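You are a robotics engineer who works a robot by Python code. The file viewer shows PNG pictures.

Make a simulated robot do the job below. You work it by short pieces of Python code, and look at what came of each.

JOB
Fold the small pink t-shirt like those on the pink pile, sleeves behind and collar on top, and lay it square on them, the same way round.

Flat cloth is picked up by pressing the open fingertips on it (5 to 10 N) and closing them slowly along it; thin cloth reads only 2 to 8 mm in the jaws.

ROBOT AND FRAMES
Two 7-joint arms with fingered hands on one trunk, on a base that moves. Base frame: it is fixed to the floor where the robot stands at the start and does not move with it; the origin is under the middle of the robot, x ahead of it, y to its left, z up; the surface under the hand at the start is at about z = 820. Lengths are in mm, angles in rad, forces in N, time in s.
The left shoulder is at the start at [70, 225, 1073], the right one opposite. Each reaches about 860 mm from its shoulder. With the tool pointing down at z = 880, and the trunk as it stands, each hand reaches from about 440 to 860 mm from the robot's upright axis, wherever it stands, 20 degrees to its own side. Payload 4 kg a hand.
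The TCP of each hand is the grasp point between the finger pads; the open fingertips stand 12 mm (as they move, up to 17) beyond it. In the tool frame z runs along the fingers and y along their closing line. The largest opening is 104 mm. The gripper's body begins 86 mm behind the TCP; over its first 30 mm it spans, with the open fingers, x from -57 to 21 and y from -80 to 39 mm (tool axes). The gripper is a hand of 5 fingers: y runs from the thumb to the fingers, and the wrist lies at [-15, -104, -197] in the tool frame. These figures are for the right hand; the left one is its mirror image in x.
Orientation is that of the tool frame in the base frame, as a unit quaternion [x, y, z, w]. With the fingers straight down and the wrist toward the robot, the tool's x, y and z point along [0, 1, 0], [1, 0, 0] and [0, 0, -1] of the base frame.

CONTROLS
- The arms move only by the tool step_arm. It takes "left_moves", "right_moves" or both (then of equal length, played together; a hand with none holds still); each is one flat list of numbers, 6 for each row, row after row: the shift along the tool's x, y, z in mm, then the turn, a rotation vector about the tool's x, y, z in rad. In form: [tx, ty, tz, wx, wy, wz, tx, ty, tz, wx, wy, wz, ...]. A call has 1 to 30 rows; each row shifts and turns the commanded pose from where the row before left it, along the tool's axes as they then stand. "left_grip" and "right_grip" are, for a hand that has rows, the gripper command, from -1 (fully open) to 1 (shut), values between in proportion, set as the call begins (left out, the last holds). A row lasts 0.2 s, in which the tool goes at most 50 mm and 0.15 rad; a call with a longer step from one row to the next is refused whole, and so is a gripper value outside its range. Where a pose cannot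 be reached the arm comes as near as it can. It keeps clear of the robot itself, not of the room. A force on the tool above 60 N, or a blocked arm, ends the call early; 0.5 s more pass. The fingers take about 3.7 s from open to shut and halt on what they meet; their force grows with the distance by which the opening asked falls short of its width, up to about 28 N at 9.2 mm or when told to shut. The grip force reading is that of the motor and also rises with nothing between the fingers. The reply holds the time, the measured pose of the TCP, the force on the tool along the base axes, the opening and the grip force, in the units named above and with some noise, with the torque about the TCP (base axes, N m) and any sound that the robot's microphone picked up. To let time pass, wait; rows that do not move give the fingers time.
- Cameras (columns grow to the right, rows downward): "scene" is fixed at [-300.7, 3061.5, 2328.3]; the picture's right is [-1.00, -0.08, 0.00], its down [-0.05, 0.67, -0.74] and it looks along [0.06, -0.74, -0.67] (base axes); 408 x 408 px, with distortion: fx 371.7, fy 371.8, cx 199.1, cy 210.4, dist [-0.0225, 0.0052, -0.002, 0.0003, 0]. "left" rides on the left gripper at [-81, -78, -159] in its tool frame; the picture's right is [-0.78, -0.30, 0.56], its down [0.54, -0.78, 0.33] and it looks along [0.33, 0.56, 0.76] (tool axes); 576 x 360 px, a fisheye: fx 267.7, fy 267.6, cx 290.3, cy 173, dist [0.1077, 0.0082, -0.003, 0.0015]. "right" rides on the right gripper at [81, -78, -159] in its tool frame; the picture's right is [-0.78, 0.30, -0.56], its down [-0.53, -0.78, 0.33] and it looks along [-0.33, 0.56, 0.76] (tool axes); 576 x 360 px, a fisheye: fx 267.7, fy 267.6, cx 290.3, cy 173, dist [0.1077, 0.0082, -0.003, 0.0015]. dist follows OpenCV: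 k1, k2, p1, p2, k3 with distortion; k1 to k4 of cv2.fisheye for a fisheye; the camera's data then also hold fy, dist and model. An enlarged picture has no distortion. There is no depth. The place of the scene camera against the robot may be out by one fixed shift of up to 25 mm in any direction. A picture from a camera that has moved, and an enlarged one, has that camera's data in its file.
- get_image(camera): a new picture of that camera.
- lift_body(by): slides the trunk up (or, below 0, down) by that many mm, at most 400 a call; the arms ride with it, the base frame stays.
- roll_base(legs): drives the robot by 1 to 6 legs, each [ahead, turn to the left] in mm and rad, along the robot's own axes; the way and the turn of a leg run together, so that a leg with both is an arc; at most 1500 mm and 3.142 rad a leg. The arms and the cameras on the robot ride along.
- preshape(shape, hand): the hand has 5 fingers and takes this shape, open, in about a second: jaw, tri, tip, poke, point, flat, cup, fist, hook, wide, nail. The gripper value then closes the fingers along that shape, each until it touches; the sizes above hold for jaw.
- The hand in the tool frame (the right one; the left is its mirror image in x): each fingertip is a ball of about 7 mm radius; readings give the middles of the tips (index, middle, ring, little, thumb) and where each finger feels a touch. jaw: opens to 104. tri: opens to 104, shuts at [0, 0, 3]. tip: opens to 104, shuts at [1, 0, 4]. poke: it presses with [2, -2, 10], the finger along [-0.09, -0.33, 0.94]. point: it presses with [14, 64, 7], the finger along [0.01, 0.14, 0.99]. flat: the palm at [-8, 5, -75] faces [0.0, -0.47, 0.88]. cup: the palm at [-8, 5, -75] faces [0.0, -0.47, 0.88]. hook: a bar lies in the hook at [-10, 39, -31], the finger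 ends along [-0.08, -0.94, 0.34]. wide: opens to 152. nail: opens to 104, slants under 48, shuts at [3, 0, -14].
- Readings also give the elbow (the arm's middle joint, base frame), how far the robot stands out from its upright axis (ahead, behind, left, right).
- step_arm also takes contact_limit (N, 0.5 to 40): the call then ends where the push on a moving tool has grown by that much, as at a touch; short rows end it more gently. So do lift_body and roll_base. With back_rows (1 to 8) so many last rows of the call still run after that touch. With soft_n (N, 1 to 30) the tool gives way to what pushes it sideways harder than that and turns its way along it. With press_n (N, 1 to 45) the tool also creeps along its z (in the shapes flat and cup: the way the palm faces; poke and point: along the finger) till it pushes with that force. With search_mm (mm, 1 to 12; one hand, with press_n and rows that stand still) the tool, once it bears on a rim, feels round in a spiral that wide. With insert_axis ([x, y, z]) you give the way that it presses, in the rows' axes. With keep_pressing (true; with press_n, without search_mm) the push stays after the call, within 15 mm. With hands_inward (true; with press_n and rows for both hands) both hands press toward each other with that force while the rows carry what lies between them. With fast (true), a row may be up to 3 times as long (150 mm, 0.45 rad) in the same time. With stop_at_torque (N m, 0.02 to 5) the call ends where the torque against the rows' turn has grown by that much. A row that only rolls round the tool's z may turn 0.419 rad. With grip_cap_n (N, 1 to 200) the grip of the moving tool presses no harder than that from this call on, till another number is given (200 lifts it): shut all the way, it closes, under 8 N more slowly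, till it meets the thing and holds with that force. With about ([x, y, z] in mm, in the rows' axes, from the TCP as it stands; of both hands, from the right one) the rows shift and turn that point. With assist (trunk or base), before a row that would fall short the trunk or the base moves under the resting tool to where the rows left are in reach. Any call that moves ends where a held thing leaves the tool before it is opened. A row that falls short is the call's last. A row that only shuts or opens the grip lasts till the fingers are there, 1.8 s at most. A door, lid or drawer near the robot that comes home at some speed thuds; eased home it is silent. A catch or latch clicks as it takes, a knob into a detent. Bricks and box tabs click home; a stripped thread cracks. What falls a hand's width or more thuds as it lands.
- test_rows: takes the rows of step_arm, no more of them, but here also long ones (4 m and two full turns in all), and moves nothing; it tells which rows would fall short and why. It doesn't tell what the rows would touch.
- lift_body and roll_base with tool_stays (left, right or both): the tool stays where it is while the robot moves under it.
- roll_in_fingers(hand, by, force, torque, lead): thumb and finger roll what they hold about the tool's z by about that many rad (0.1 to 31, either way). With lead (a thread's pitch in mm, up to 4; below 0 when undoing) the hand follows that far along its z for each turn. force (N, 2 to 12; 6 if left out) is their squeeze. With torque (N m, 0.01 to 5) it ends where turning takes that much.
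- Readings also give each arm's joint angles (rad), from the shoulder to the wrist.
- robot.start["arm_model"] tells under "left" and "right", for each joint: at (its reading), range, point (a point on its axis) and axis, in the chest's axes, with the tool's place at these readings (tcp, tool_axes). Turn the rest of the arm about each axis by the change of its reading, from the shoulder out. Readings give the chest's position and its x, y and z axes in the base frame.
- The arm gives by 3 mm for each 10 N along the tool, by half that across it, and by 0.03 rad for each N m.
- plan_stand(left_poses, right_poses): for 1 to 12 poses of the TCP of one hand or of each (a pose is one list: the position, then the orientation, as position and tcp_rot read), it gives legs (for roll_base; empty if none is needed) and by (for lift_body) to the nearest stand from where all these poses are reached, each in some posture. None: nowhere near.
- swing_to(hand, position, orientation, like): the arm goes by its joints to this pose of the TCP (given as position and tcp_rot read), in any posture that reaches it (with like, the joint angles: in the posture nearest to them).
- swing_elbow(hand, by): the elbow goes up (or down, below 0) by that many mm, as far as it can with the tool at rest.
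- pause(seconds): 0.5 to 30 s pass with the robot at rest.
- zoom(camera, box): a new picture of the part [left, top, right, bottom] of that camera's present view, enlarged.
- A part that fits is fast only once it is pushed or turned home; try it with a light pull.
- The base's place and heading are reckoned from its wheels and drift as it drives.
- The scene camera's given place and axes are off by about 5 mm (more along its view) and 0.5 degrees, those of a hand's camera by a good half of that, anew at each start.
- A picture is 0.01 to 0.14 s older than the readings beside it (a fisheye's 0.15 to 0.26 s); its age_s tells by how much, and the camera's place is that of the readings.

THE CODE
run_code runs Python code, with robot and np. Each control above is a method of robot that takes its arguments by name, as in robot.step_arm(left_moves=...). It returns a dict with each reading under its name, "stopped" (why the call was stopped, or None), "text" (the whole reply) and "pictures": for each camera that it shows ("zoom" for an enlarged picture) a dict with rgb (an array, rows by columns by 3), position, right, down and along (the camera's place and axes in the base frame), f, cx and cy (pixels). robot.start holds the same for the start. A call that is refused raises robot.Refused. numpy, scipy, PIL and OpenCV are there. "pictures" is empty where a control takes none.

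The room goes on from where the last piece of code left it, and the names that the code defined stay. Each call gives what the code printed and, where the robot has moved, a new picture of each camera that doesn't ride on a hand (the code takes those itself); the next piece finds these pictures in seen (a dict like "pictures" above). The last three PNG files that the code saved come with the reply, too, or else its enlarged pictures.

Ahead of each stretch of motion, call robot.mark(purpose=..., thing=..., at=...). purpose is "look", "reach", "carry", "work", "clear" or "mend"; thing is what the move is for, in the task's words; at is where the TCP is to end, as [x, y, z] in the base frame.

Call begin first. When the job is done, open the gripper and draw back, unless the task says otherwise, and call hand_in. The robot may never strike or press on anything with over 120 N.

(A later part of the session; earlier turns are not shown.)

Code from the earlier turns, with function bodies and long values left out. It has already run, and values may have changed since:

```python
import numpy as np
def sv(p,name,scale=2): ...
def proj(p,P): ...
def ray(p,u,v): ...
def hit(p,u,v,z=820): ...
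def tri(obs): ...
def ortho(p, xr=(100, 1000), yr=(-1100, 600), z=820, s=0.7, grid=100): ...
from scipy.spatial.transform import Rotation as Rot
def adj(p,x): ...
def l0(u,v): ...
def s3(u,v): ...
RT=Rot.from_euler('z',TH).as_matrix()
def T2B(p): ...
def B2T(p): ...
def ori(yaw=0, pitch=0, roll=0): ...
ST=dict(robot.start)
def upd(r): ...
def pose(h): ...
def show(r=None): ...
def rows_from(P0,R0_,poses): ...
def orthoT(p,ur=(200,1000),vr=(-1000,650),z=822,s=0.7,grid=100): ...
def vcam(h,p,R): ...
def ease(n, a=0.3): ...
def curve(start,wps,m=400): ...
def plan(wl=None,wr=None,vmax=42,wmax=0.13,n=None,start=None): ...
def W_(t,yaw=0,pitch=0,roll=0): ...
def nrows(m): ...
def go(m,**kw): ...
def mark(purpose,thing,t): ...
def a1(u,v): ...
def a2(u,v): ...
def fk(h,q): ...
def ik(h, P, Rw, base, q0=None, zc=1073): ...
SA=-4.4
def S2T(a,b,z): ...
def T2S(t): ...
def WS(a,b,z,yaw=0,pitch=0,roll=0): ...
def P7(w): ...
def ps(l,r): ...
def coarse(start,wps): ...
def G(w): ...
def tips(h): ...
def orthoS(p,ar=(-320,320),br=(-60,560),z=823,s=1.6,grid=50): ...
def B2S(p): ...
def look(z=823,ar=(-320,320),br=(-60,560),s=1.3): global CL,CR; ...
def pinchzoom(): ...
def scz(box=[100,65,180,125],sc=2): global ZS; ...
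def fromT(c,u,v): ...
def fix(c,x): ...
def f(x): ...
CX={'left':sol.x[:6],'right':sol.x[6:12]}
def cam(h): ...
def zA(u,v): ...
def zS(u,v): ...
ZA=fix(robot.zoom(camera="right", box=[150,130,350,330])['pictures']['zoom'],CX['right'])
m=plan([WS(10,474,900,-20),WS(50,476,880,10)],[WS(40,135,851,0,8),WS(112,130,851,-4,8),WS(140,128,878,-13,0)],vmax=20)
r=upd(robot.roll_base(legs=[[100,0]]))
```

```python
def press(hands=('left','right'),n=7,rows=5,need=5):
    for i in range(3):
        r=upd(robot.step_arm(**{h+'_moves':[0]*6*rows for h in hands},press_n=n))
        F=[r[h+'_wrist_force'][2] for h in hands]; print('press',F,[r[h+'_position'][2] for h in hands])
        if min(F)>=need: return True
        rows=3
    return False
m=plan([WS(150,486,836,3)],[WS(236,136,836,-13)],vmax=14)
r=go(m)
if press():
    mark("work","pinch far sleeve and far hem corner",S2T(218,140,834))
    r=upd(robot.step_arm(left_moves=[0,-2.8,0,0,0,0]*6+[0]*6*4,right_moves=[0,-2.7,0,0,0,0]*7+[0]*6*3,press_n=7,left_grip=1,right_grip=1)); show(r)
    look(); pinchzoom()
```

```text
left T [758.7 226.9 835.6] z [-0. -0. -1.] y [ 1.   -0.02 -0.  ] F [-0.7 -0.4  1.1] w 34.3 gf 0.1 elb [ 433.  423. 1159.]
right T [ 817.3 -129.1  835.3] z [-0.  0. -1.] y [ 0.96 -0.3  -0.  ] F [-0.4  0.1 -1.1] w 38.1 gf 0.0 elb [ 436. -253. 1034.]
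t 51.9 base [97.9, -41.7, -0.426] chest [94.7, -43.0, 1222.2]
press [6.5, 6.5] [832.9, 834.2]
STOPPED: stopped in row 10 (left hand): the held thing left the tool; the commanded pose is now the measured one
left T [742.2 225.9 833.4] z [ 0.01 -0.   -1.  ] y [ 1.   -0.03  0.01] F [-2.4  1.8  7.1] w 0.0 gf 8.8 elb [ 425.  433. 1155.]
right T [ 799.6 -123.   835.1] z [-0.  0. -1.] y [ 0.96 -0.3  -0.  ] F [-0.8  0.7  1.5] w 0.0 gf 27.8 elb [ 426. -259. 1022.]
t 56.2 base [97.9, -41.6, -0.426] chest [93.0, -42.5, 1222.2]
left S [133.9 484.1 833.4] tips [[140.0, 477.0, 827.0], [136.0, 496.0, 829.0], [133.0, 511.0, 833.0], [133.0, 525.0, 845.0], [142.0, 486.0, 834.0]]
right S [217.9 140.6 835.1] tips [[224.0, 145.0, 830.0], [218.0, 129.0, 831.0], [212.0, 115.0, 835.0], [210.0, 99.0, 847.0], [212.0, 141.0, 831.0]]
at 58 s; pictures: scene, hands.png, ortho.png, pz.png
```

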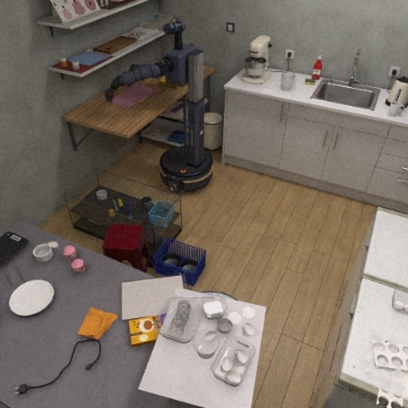

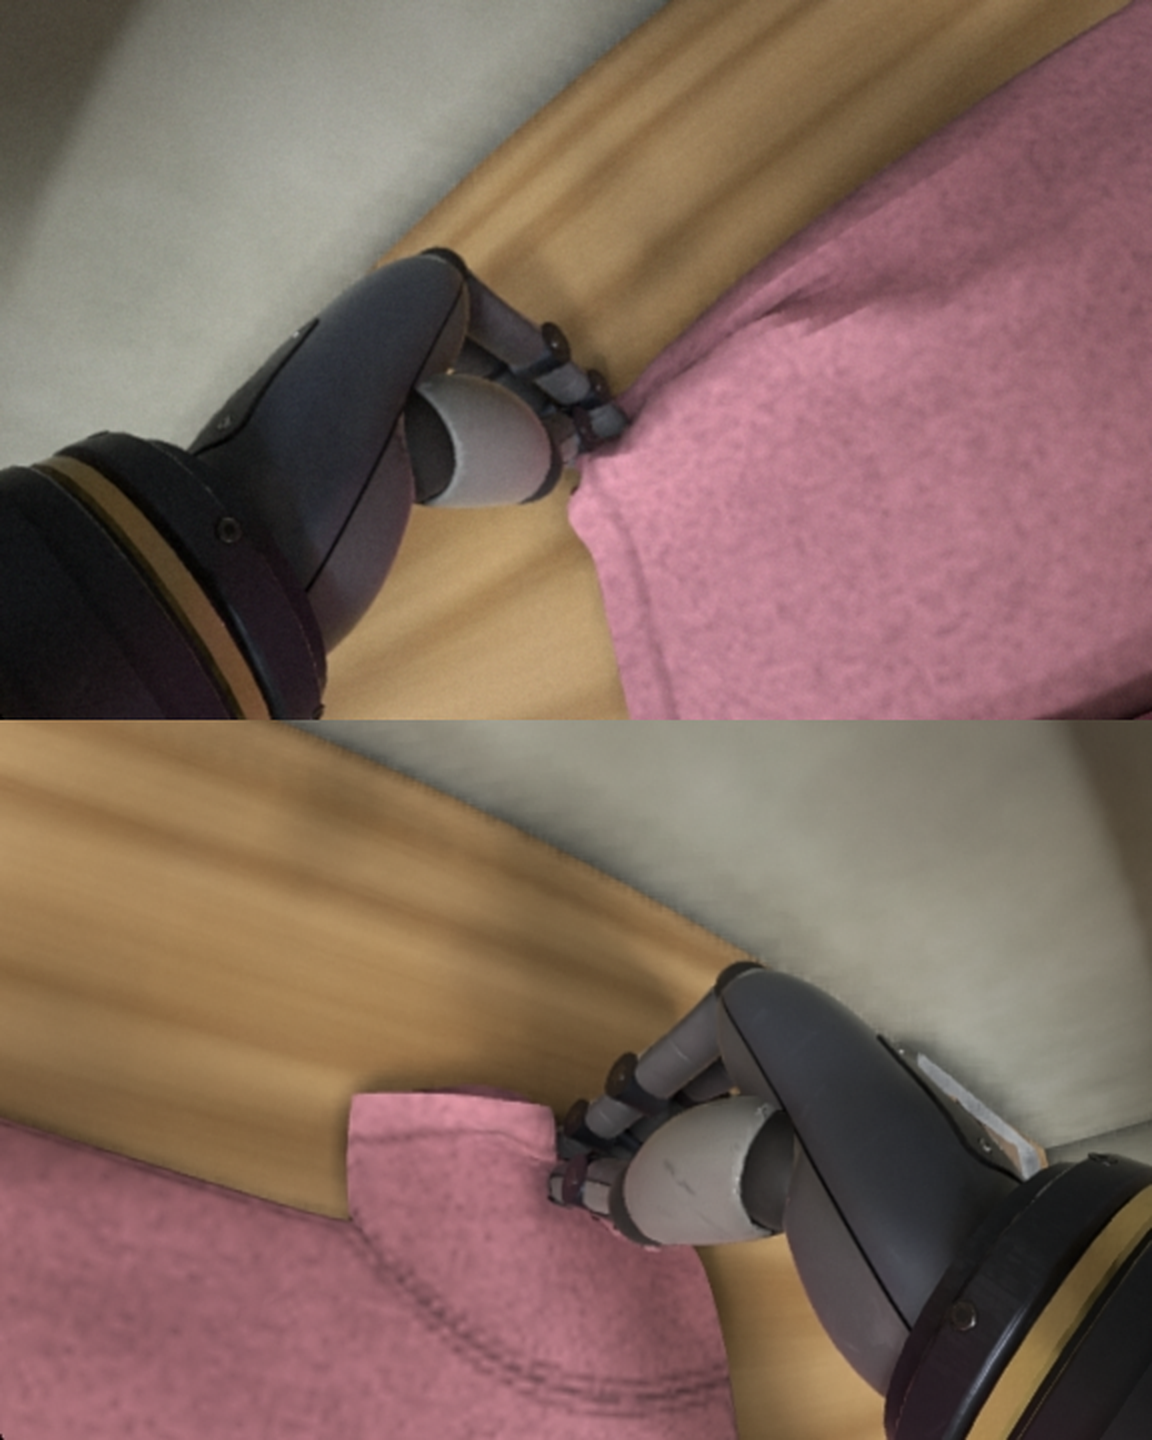

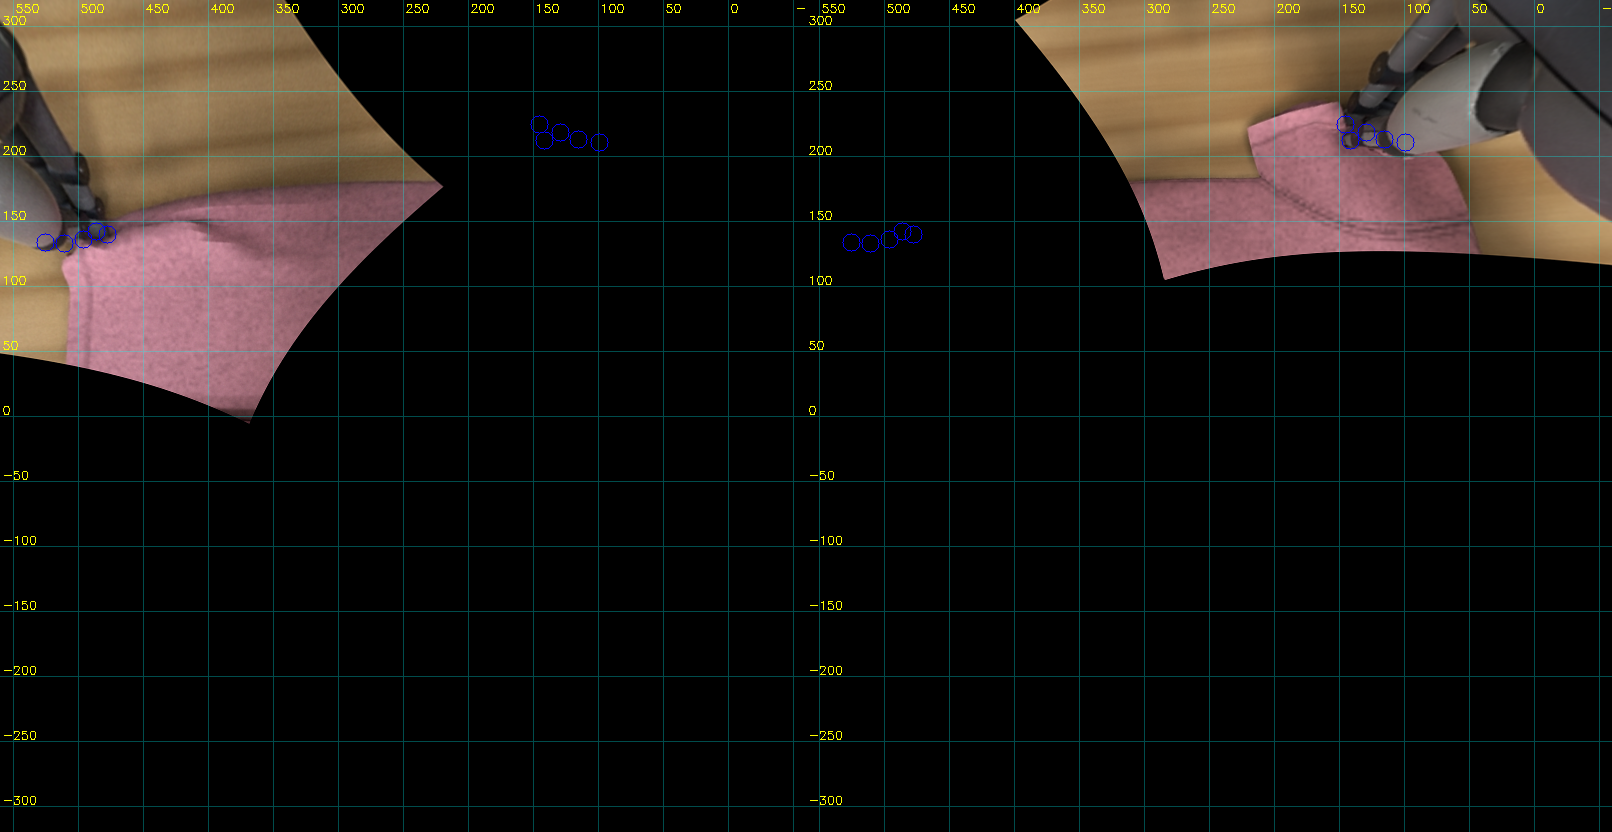

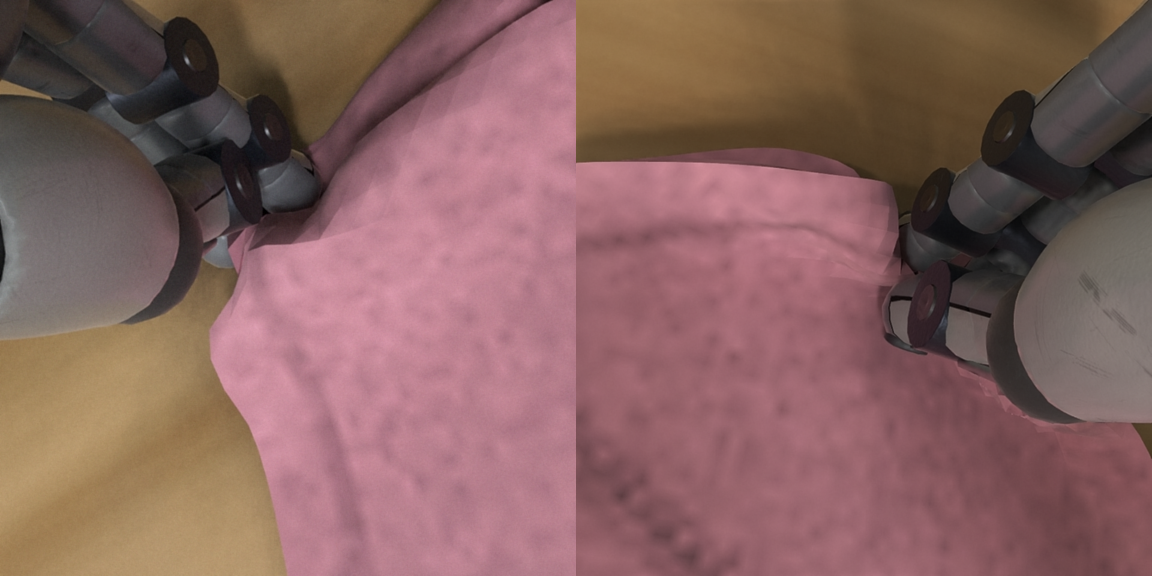

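```python
mark("mend","far hem corner of the small pink t-shirt",S2T(147,485,834))
r=upd(robot.step_arm(left_moves=[0,1.9,0,0,0,0]*7+[0]*6*2,press_n=6,left_grip=G(42))); show(r)
look(); pinchzoom()
```

```text
left T [755.  225.4 833.4] z [-0.  0. -1.] y [ 1.   -0.02 -0.  ] F [-4.8 -0.   7.4] w 44.1 gf 0.1 elb [ 432.  424. 1155.]
right T [ 799.6 -123.1  835. ] z [-0.  0. -1.] y [ 0.96 -0.3  -0.  ] F [-1.   1.   1.6] w 0.0 gf 28.7 elb [ 426. -259. 1022.]
t 60.5 base [97.9, -41.6, -0.426] chest [93.0, -42.6, 1222.2]
left S [146.8 484.6 833.4] tips [[175.0, 479.0, 829.0], [175.0, 497.0, 829.0], [174.0, 514.0, 833.0], [175.0, 529.0, 846.0], [114.0, 483.0, 830.0]]
right S [217.9 140.5 835. ] tips [[226.0, 145.0, 831.0], [217.0, 130.0, 832.0], [212.0, 115.0, 834.0], [210.0, 99.0, 846.0], [212.0, 141.0, 831.0]]
at 61 s; pictures: scene, hands.png, ortho.png, pz.png
```

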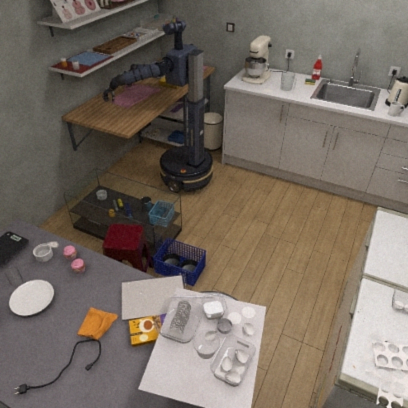

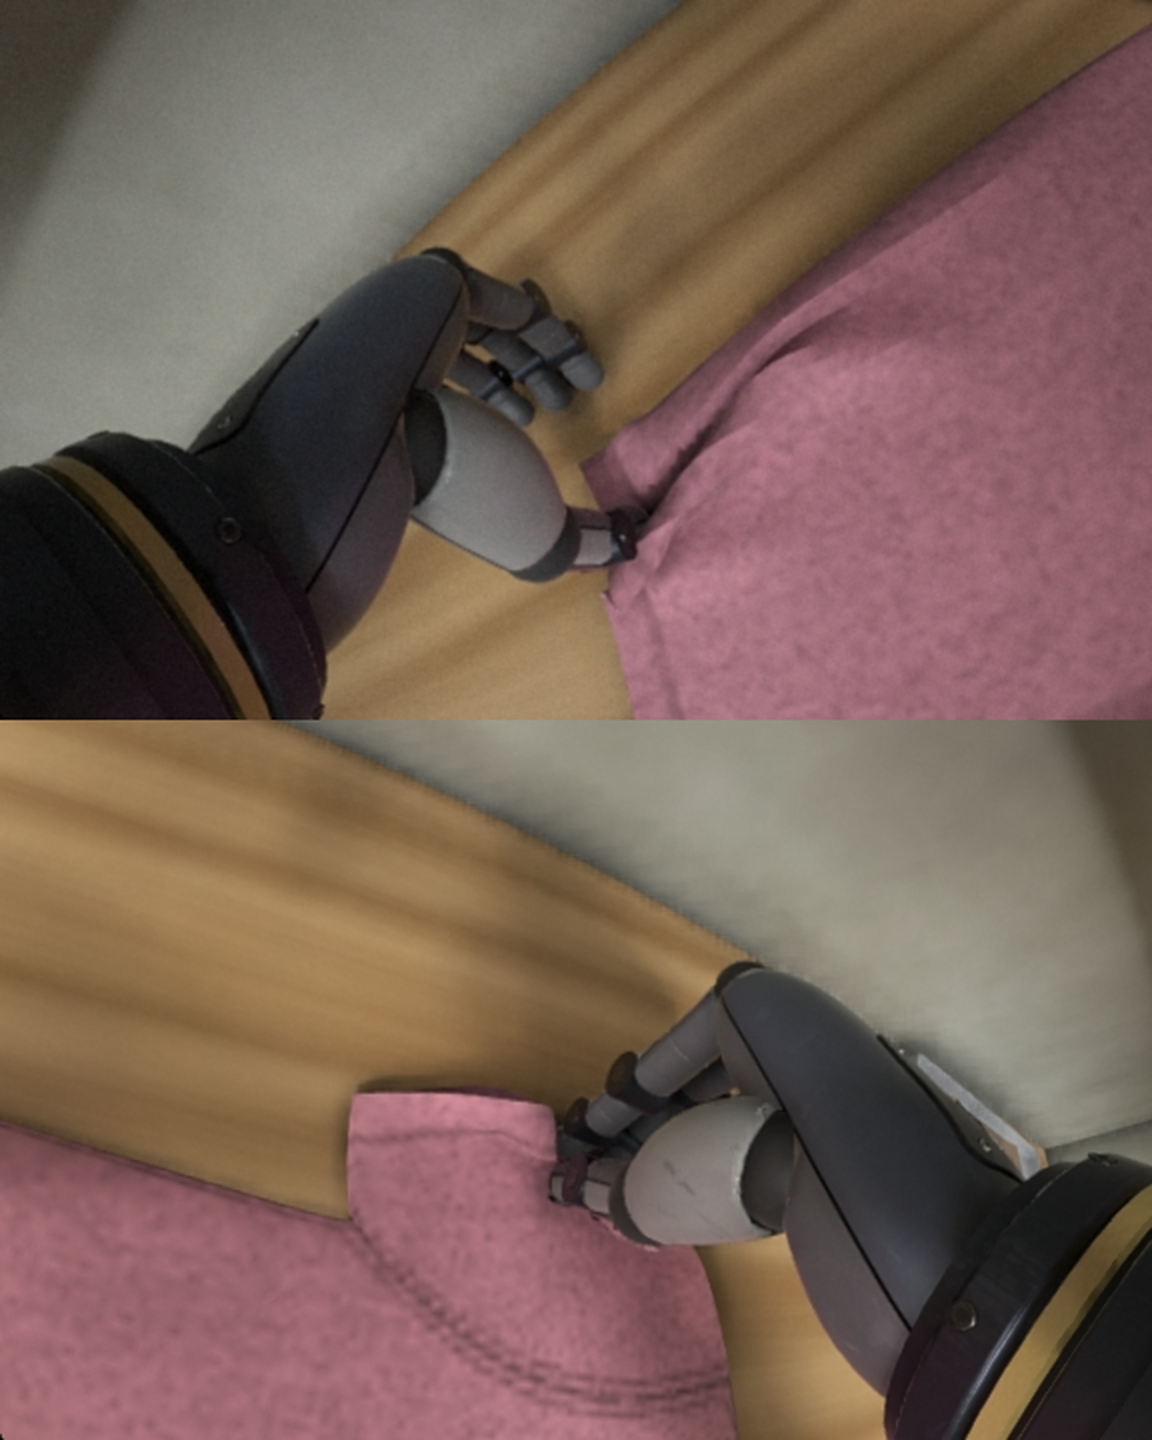

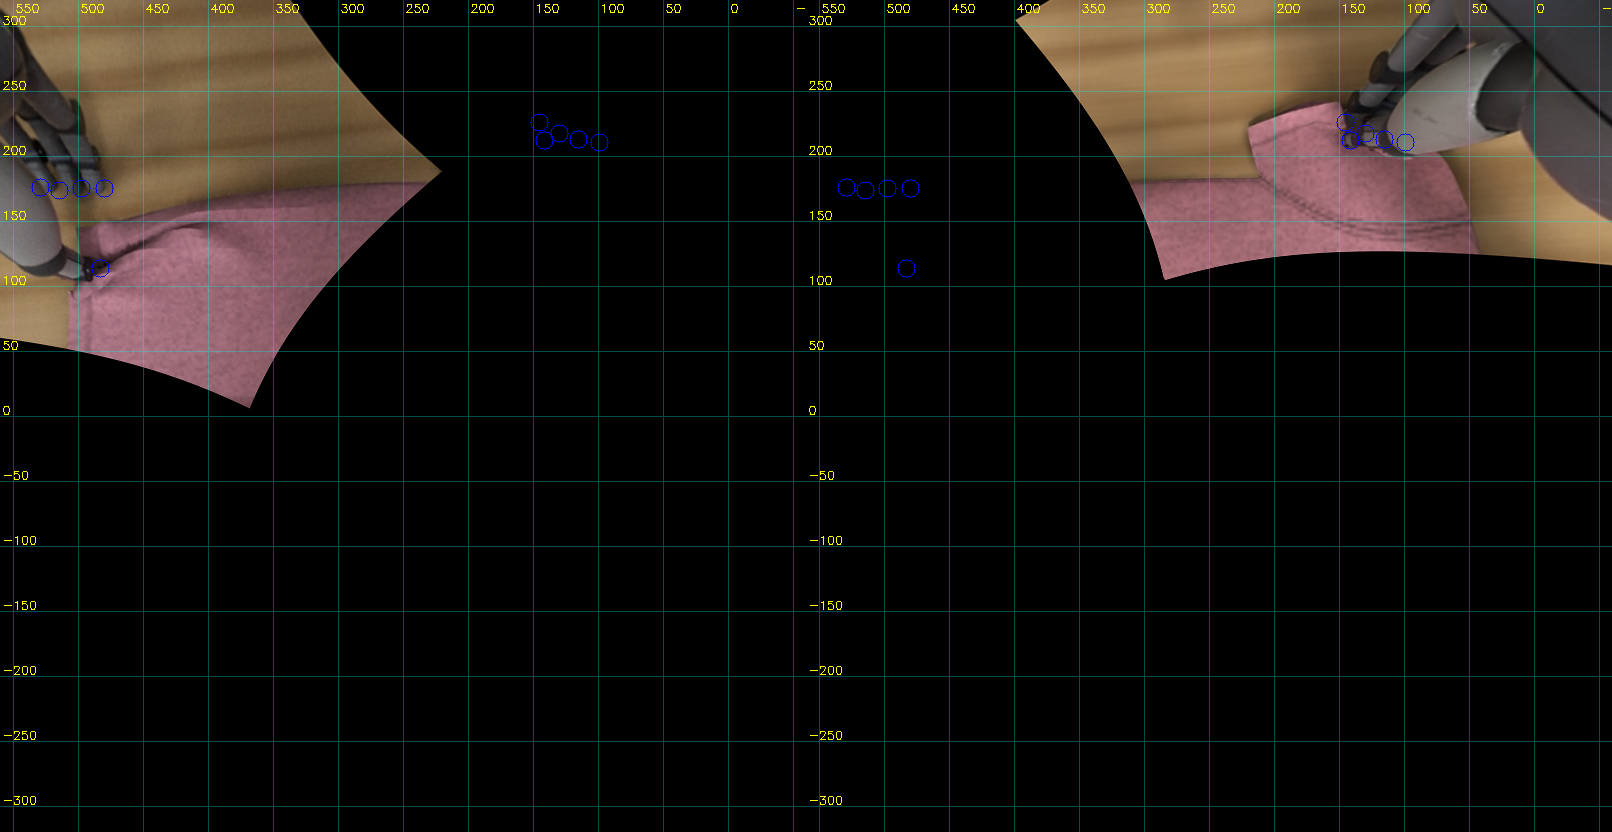

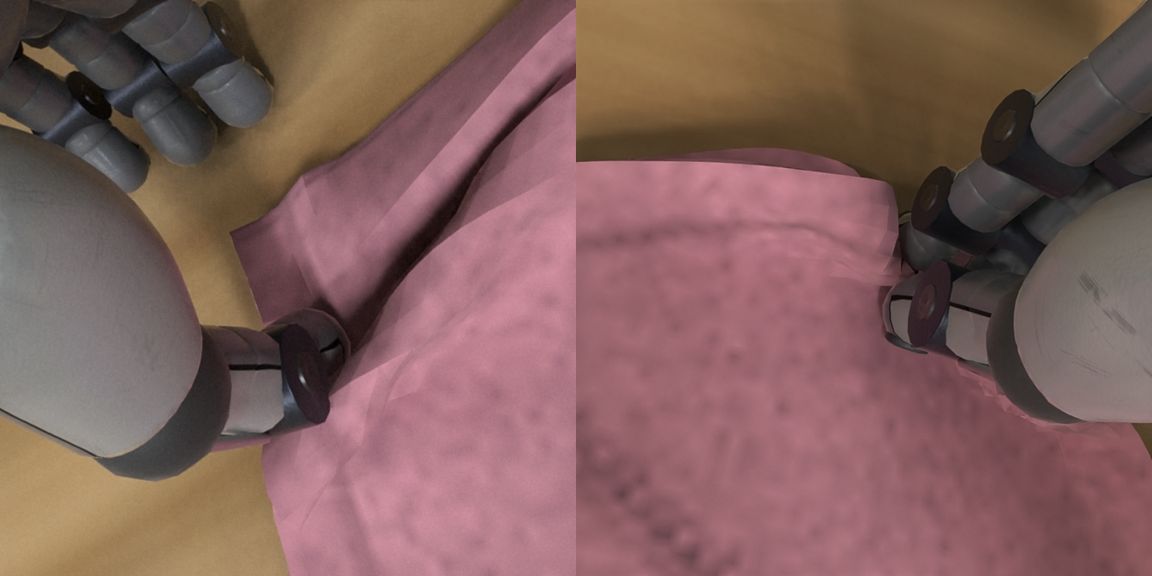

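```python
r=upd(robot.step_arm(left_moves=[0.9,5.5,0,0,0,0]*6+[0]*6,press_n=5)); show(r)
m=plan([WS(176,488,850,10),WS(149,474,852,45)],None,vmax=25)
print(nrows(m),robot.test_rows(**m)['text'].split('\n')[0])
r=go(m,left_grip=G(39)); look(ar=(0,320))
```

```text
left T [787.6 230.  832.9] z [-0. -0. -1.] y [ 1.   -0.02 -0.  ] F [-3.9  0.1  4.2] w 42.3 gf 0.1 elb [ 446.  406. 1152.]
right T [ 799.7 -123.1  835. ] z [-0.  0. -1.] y [ 0.96 -0.3  -0.  ] F [-1.6  1.   1.7] w 0.0 gf 27.9 elb [ 427. -260. 1022.]
t 62.5 base [97.9, -41.7, -0.426] chest [93.4, -42.8, 1222.2]
8 every row is in reach
left T [757.4 214.9 850.7] z [ 0.01  0.   -1.  ] y [0.76 0.65 0.01] F [-0.4 -0.2  0.7] w 39.2 gf 0.1 elb [ 464.  373. 1143.]
right T [ 800.1 -122.9  834.9] z [-0.  0. -1.] y [ 0.96 -0.3  -0.  ] F [-1.5 -0.2  3.3] w 0.0 gf 28.1 elb [ 427. -260. 1022.]
t 64.7 base [97.9, -41.7, -0.426] chest [94.1, -42.6, 1222.4]
left S [150.  474.3 850.7] tips [[172.0, 489.0, 847.0], [161.0, 502.0, 847.0], [149.0, 513.0, 851.0], [141.0, 526.0, 863.0], [130.0, 454.0, 848.0]]
right S [218.5 140.8 834.9] tips [[226.0, 145.0, 831.0], [218.0, 130.0, 832.0], [213.0, 115.0, 834.0], [211.0, 99.0, 846.0], [213.0, 141.0, 831.0]]
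at 65 s; pictures: scene, hands.png, ortho.png
```

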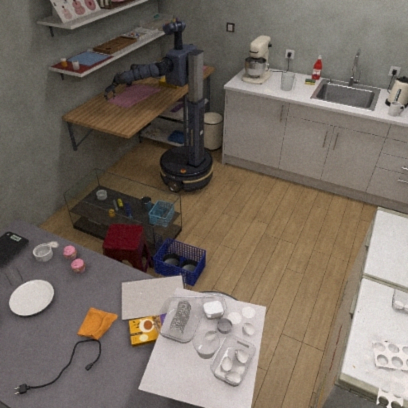

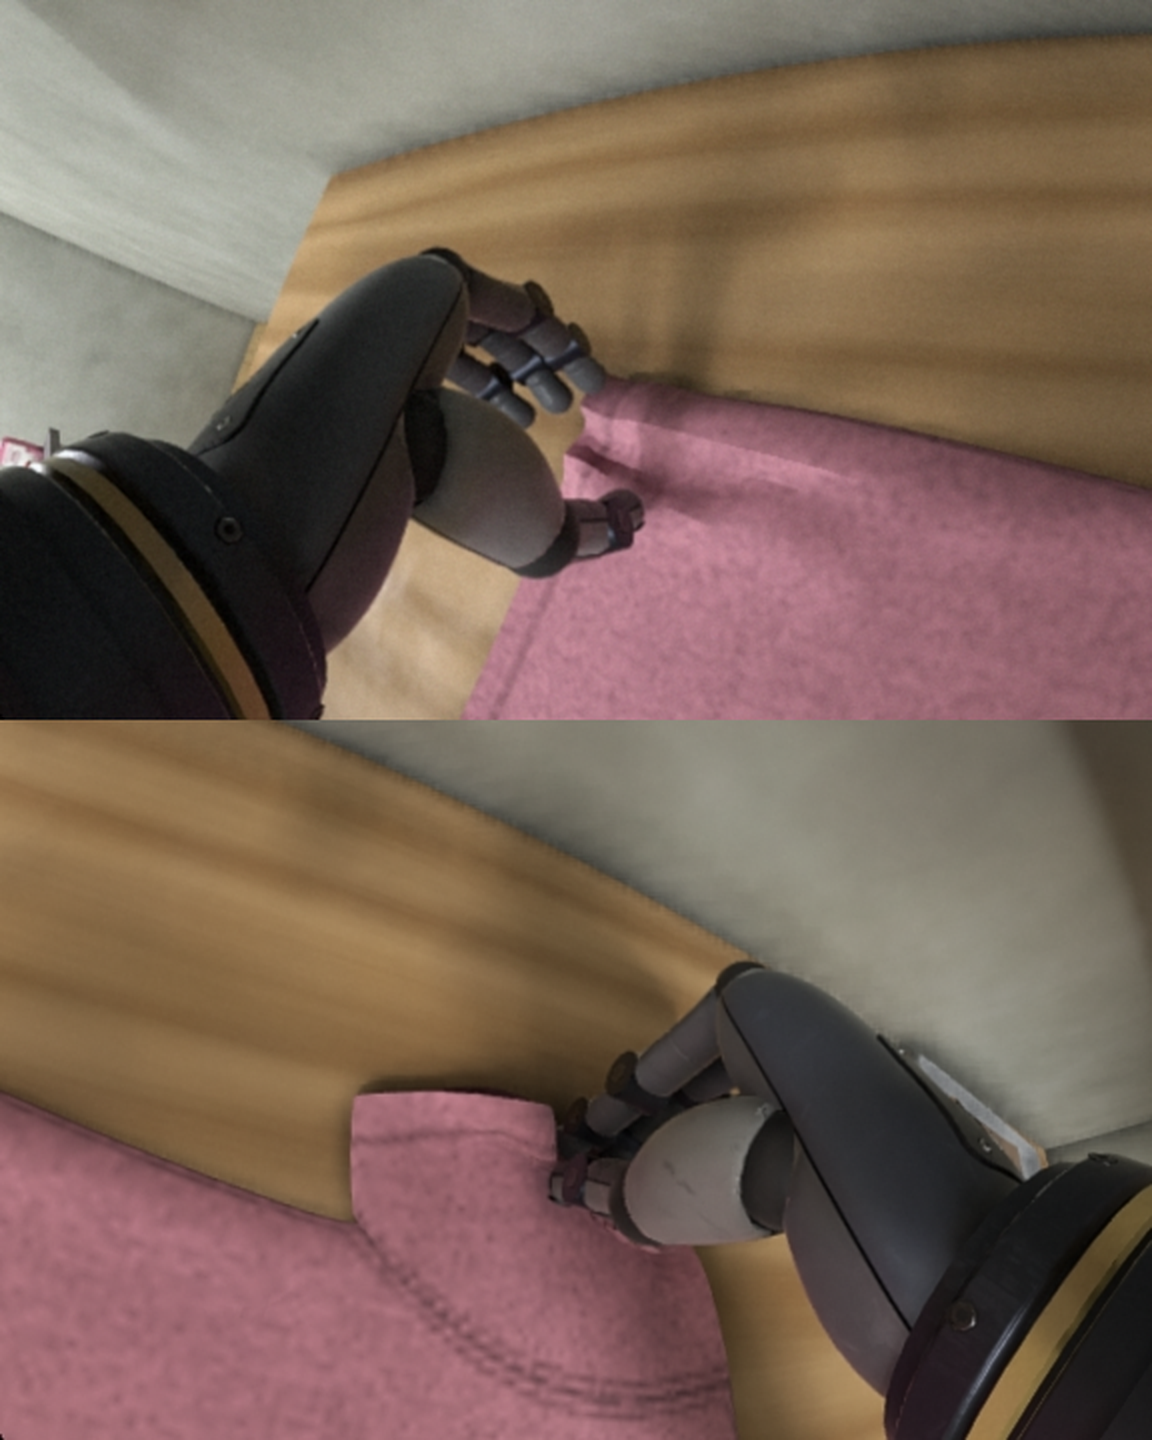

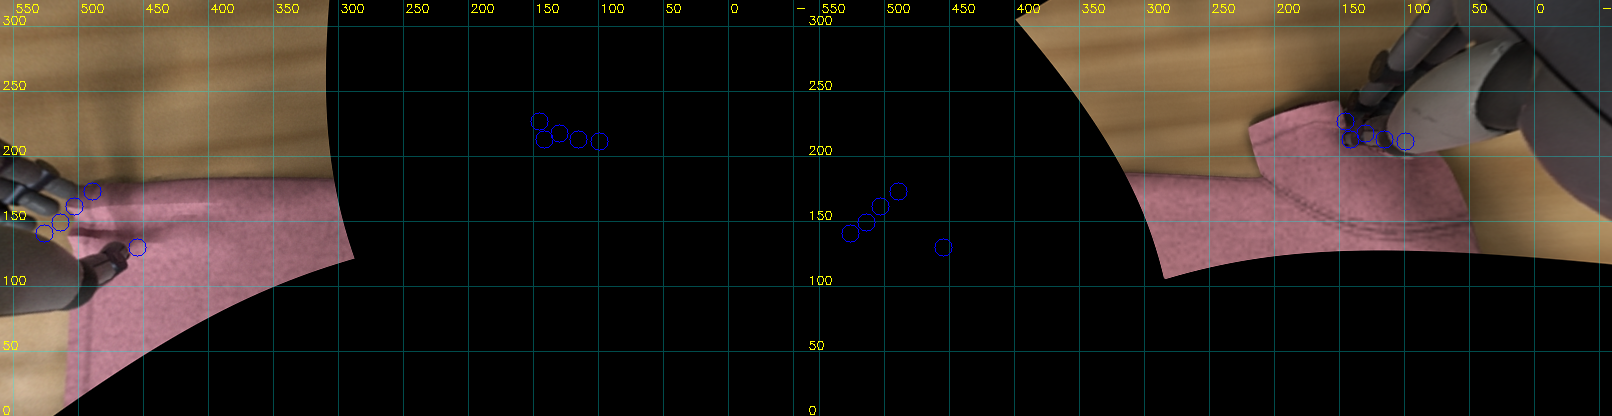

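```python
mark("mend","far hem corner of the small pink t-shirt",S2T(133,453,834))
r=go(plan([WS(146,466,835,45)],None,vmax=10))
if press(('left',),rows=4):
    r=upd(robot.step_arm(left_moves=[0,-2.7,0,0,0,0]*7+[0]*6*3,press_n=7,left_grip=1,grip_cap_n=14)); show(r); print(ST['left_fingertips'])
    look(ar=(0,320)); pinchzoom()
```

```text
left T [752.9 207.2 834.9] z [-0. -0. -1.] y [ 0.76  0.65 -0.  ] F [-0.4  0.6  1.7] w 38.8 gf 0.1 elb [ 464.  366. 1134.]
right T [ 800.1 -122.9  834.9] z [-0.  0. -1.] y [ 0.96 -0.3  -0.  ] F [-1.4  0.1  3.2] w 0.0 gf 28.2 elb [ 427. -260. 1022.]
t 66.0 base [97.9, -41.7, -0.426] chest [94.0, -42.7, 1222.4]
press [6.0] [833.4]
left T [739.7 195.8 834.2] z [ 0. -0. -1.] y [ 0.76  0.65 -0.  ] F [-1.1  3.   6.8] w 0.0 gf 14.9 elb [ 463.  366. 1131.]
right T [ 799.6 -123.   835. ] z [-0.  0. -1.] y [ 0.96 -0.3  -0.  ] F [-0.4  0.1  2.2] w 0.0 gf 27.7 elb [ 426. -259. 1022.]
t 69.5 base [97.9, -41.6, -0.426] chest [93.2, -42.4, 1222.4]
[[-9.7, 5.2, 4.7], [11.3, 5.5, 4.0], [28.5, 0.3, -0.4], [43.2, 0.7, -11.6], [-1.6, -9.6, 4.2]]
left S [133.7 453.9 834.2] tips [[144.0, 451.0, 830.0], [130.0, 466.0, 830.0], [114.0, 474.0, 835.0], [104.0, 485.0, 846.0], [128.0, 446.0, 830.0]]
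right S [217.9 140.6 835. ] tips [[226.0, 145.0, 831.0], [217.0, 130.0, 832.0], [212.0, 115.0, 834.0], [210.0, 99.0, 846.0], [212.0, 141.0, 831.0]]
at 70 s; pictures: scene, hands.png, ortho.png, pz.png
```

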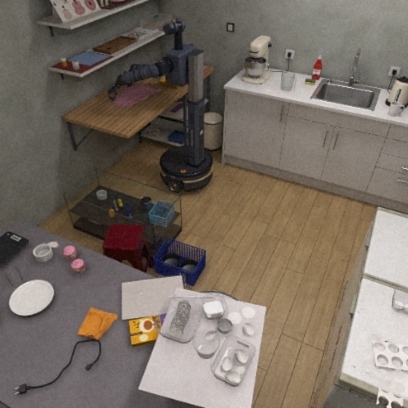

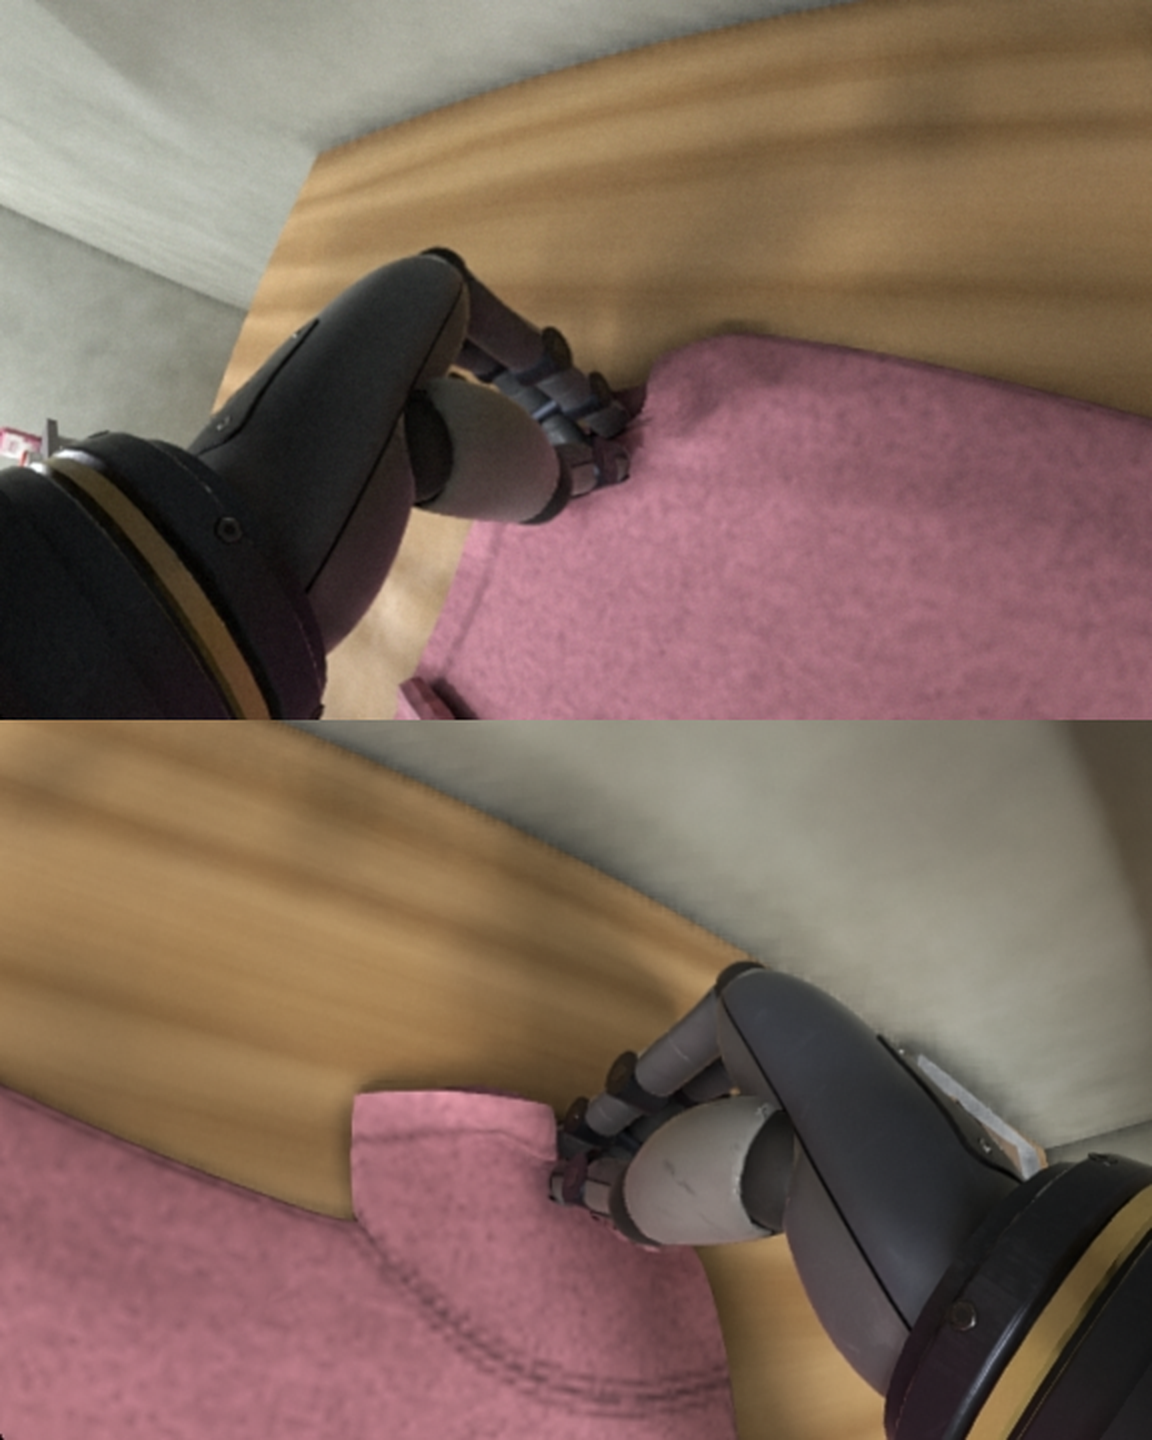

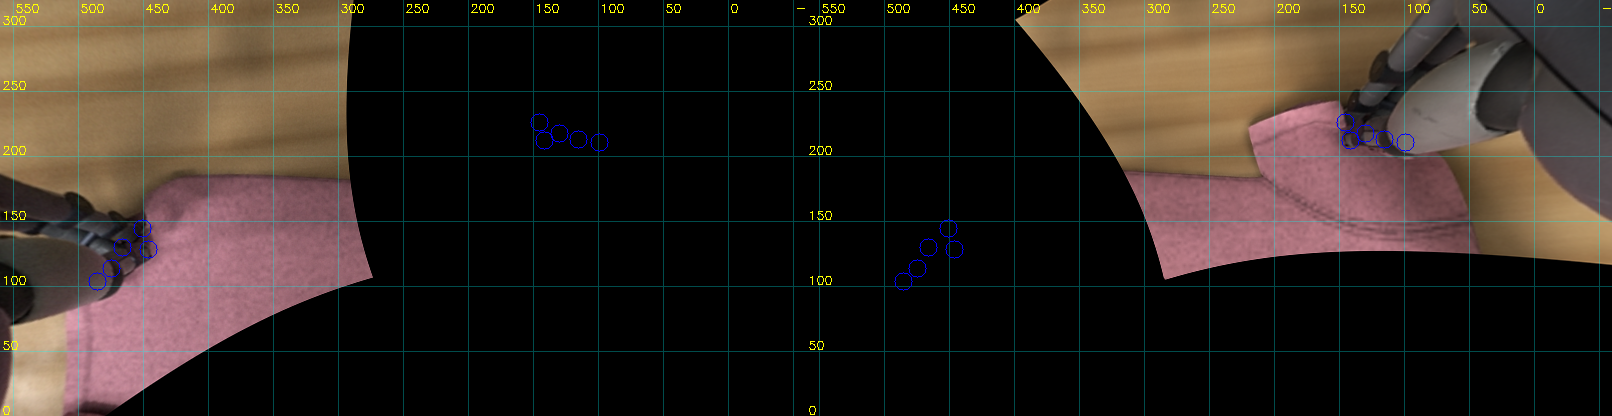

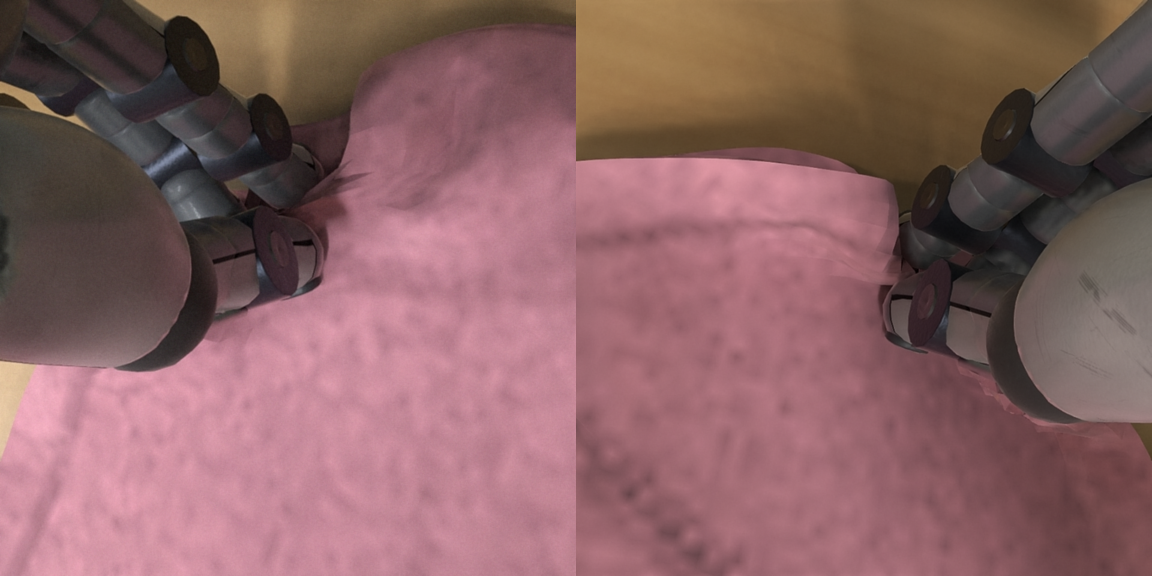

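```python
BAX=T2B([-np.sin(np.radians(SA)),np.cos(np.radians(SA)),0]); AAX=T2B([np.cos(np.radians(SA)),np.sin(np.radians(SA)),0])
def WT(a,b,z,yaw,ta=0,tb=0):
    # ta>0: fingers lean toward +a ; tb>0: fingers lean toward +b
    p,R=WS(a,b,z,yaw); return p,Rot.from_rotvec(-BAX*np.radians(ta)).as_matrix()@Rot.from_rotvec(AAX*np.radians(tb)).as_matrix()@R
print((RT.T@WT(0,0,0,0,30)[1][:,2]).round(2),(RT.T@WT(0,0,0,0,0,30)[1][:,2]).round(2))
mark("work","fold the far side and sleeve over",S2T(-20,140,858))
l1=[WT(126,454,849,45,10),WT(108,455,861,42,22)]; r1=[WT(190,140,882,-11,8),WT(115,140,928,-8,20)]
l2=[WT(94,456,862,38,32),WT(84,456,859,35,38)]; r2=[WT(42,140,910,-6,31),WT(-10,140,862,-5,38)]
print(robot.test_rows(**plan(l1+l2,r1+r2,vmax=24))['text'].split('\n')[0])
r=go(plan(l1,r1,vmax=22)); look(z=828); scz([100,70,176,126])
```

```text
[ 0.5  -0.04 -0.87] [ 0.04  0.5  -0.87]
every row is in reach
left T [713.6 198.4 857.6] z [ 0.37 -0.03 -0.93] y [0.74 0.61 0.28] F [-0.7  0.3  0.6] w 0.0 gf 13.8 elb [ 431.  412. 1124.]
right T [ 697.7 -116.4  926.2] z [ 0.34 -0.02 -0.94] y [ 0.92 -0.21  0.34] F [ 0.8  0.4 -1.2] w 0.0 gf 27.7 elb [ 355. -338.  974.]
t 72.6 base [97.9, -41.7, -0.426] chest [94.6, -43.0, 1222.5]
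left S [107.6 454.5 857.6] tips [[119.0, 451.0, 857.0], [107.0, 466.0, 852.0], [90.0, 476.0, 851.0], [77.0, 487.0, 858.0], [103.0, 447.0, 851.0]]
right S [115.9 139.4 926.2] tips [[123.0, 144.0, 923.0], [117.0, 128.0, 924.0], [113.0, 113.0, 925.0], [108.0, 97.0, 936.0], [112.0, 139.0, 920.0]]
at 73 s; pictures: scene, hands.png, ortho.png, sz.png
```

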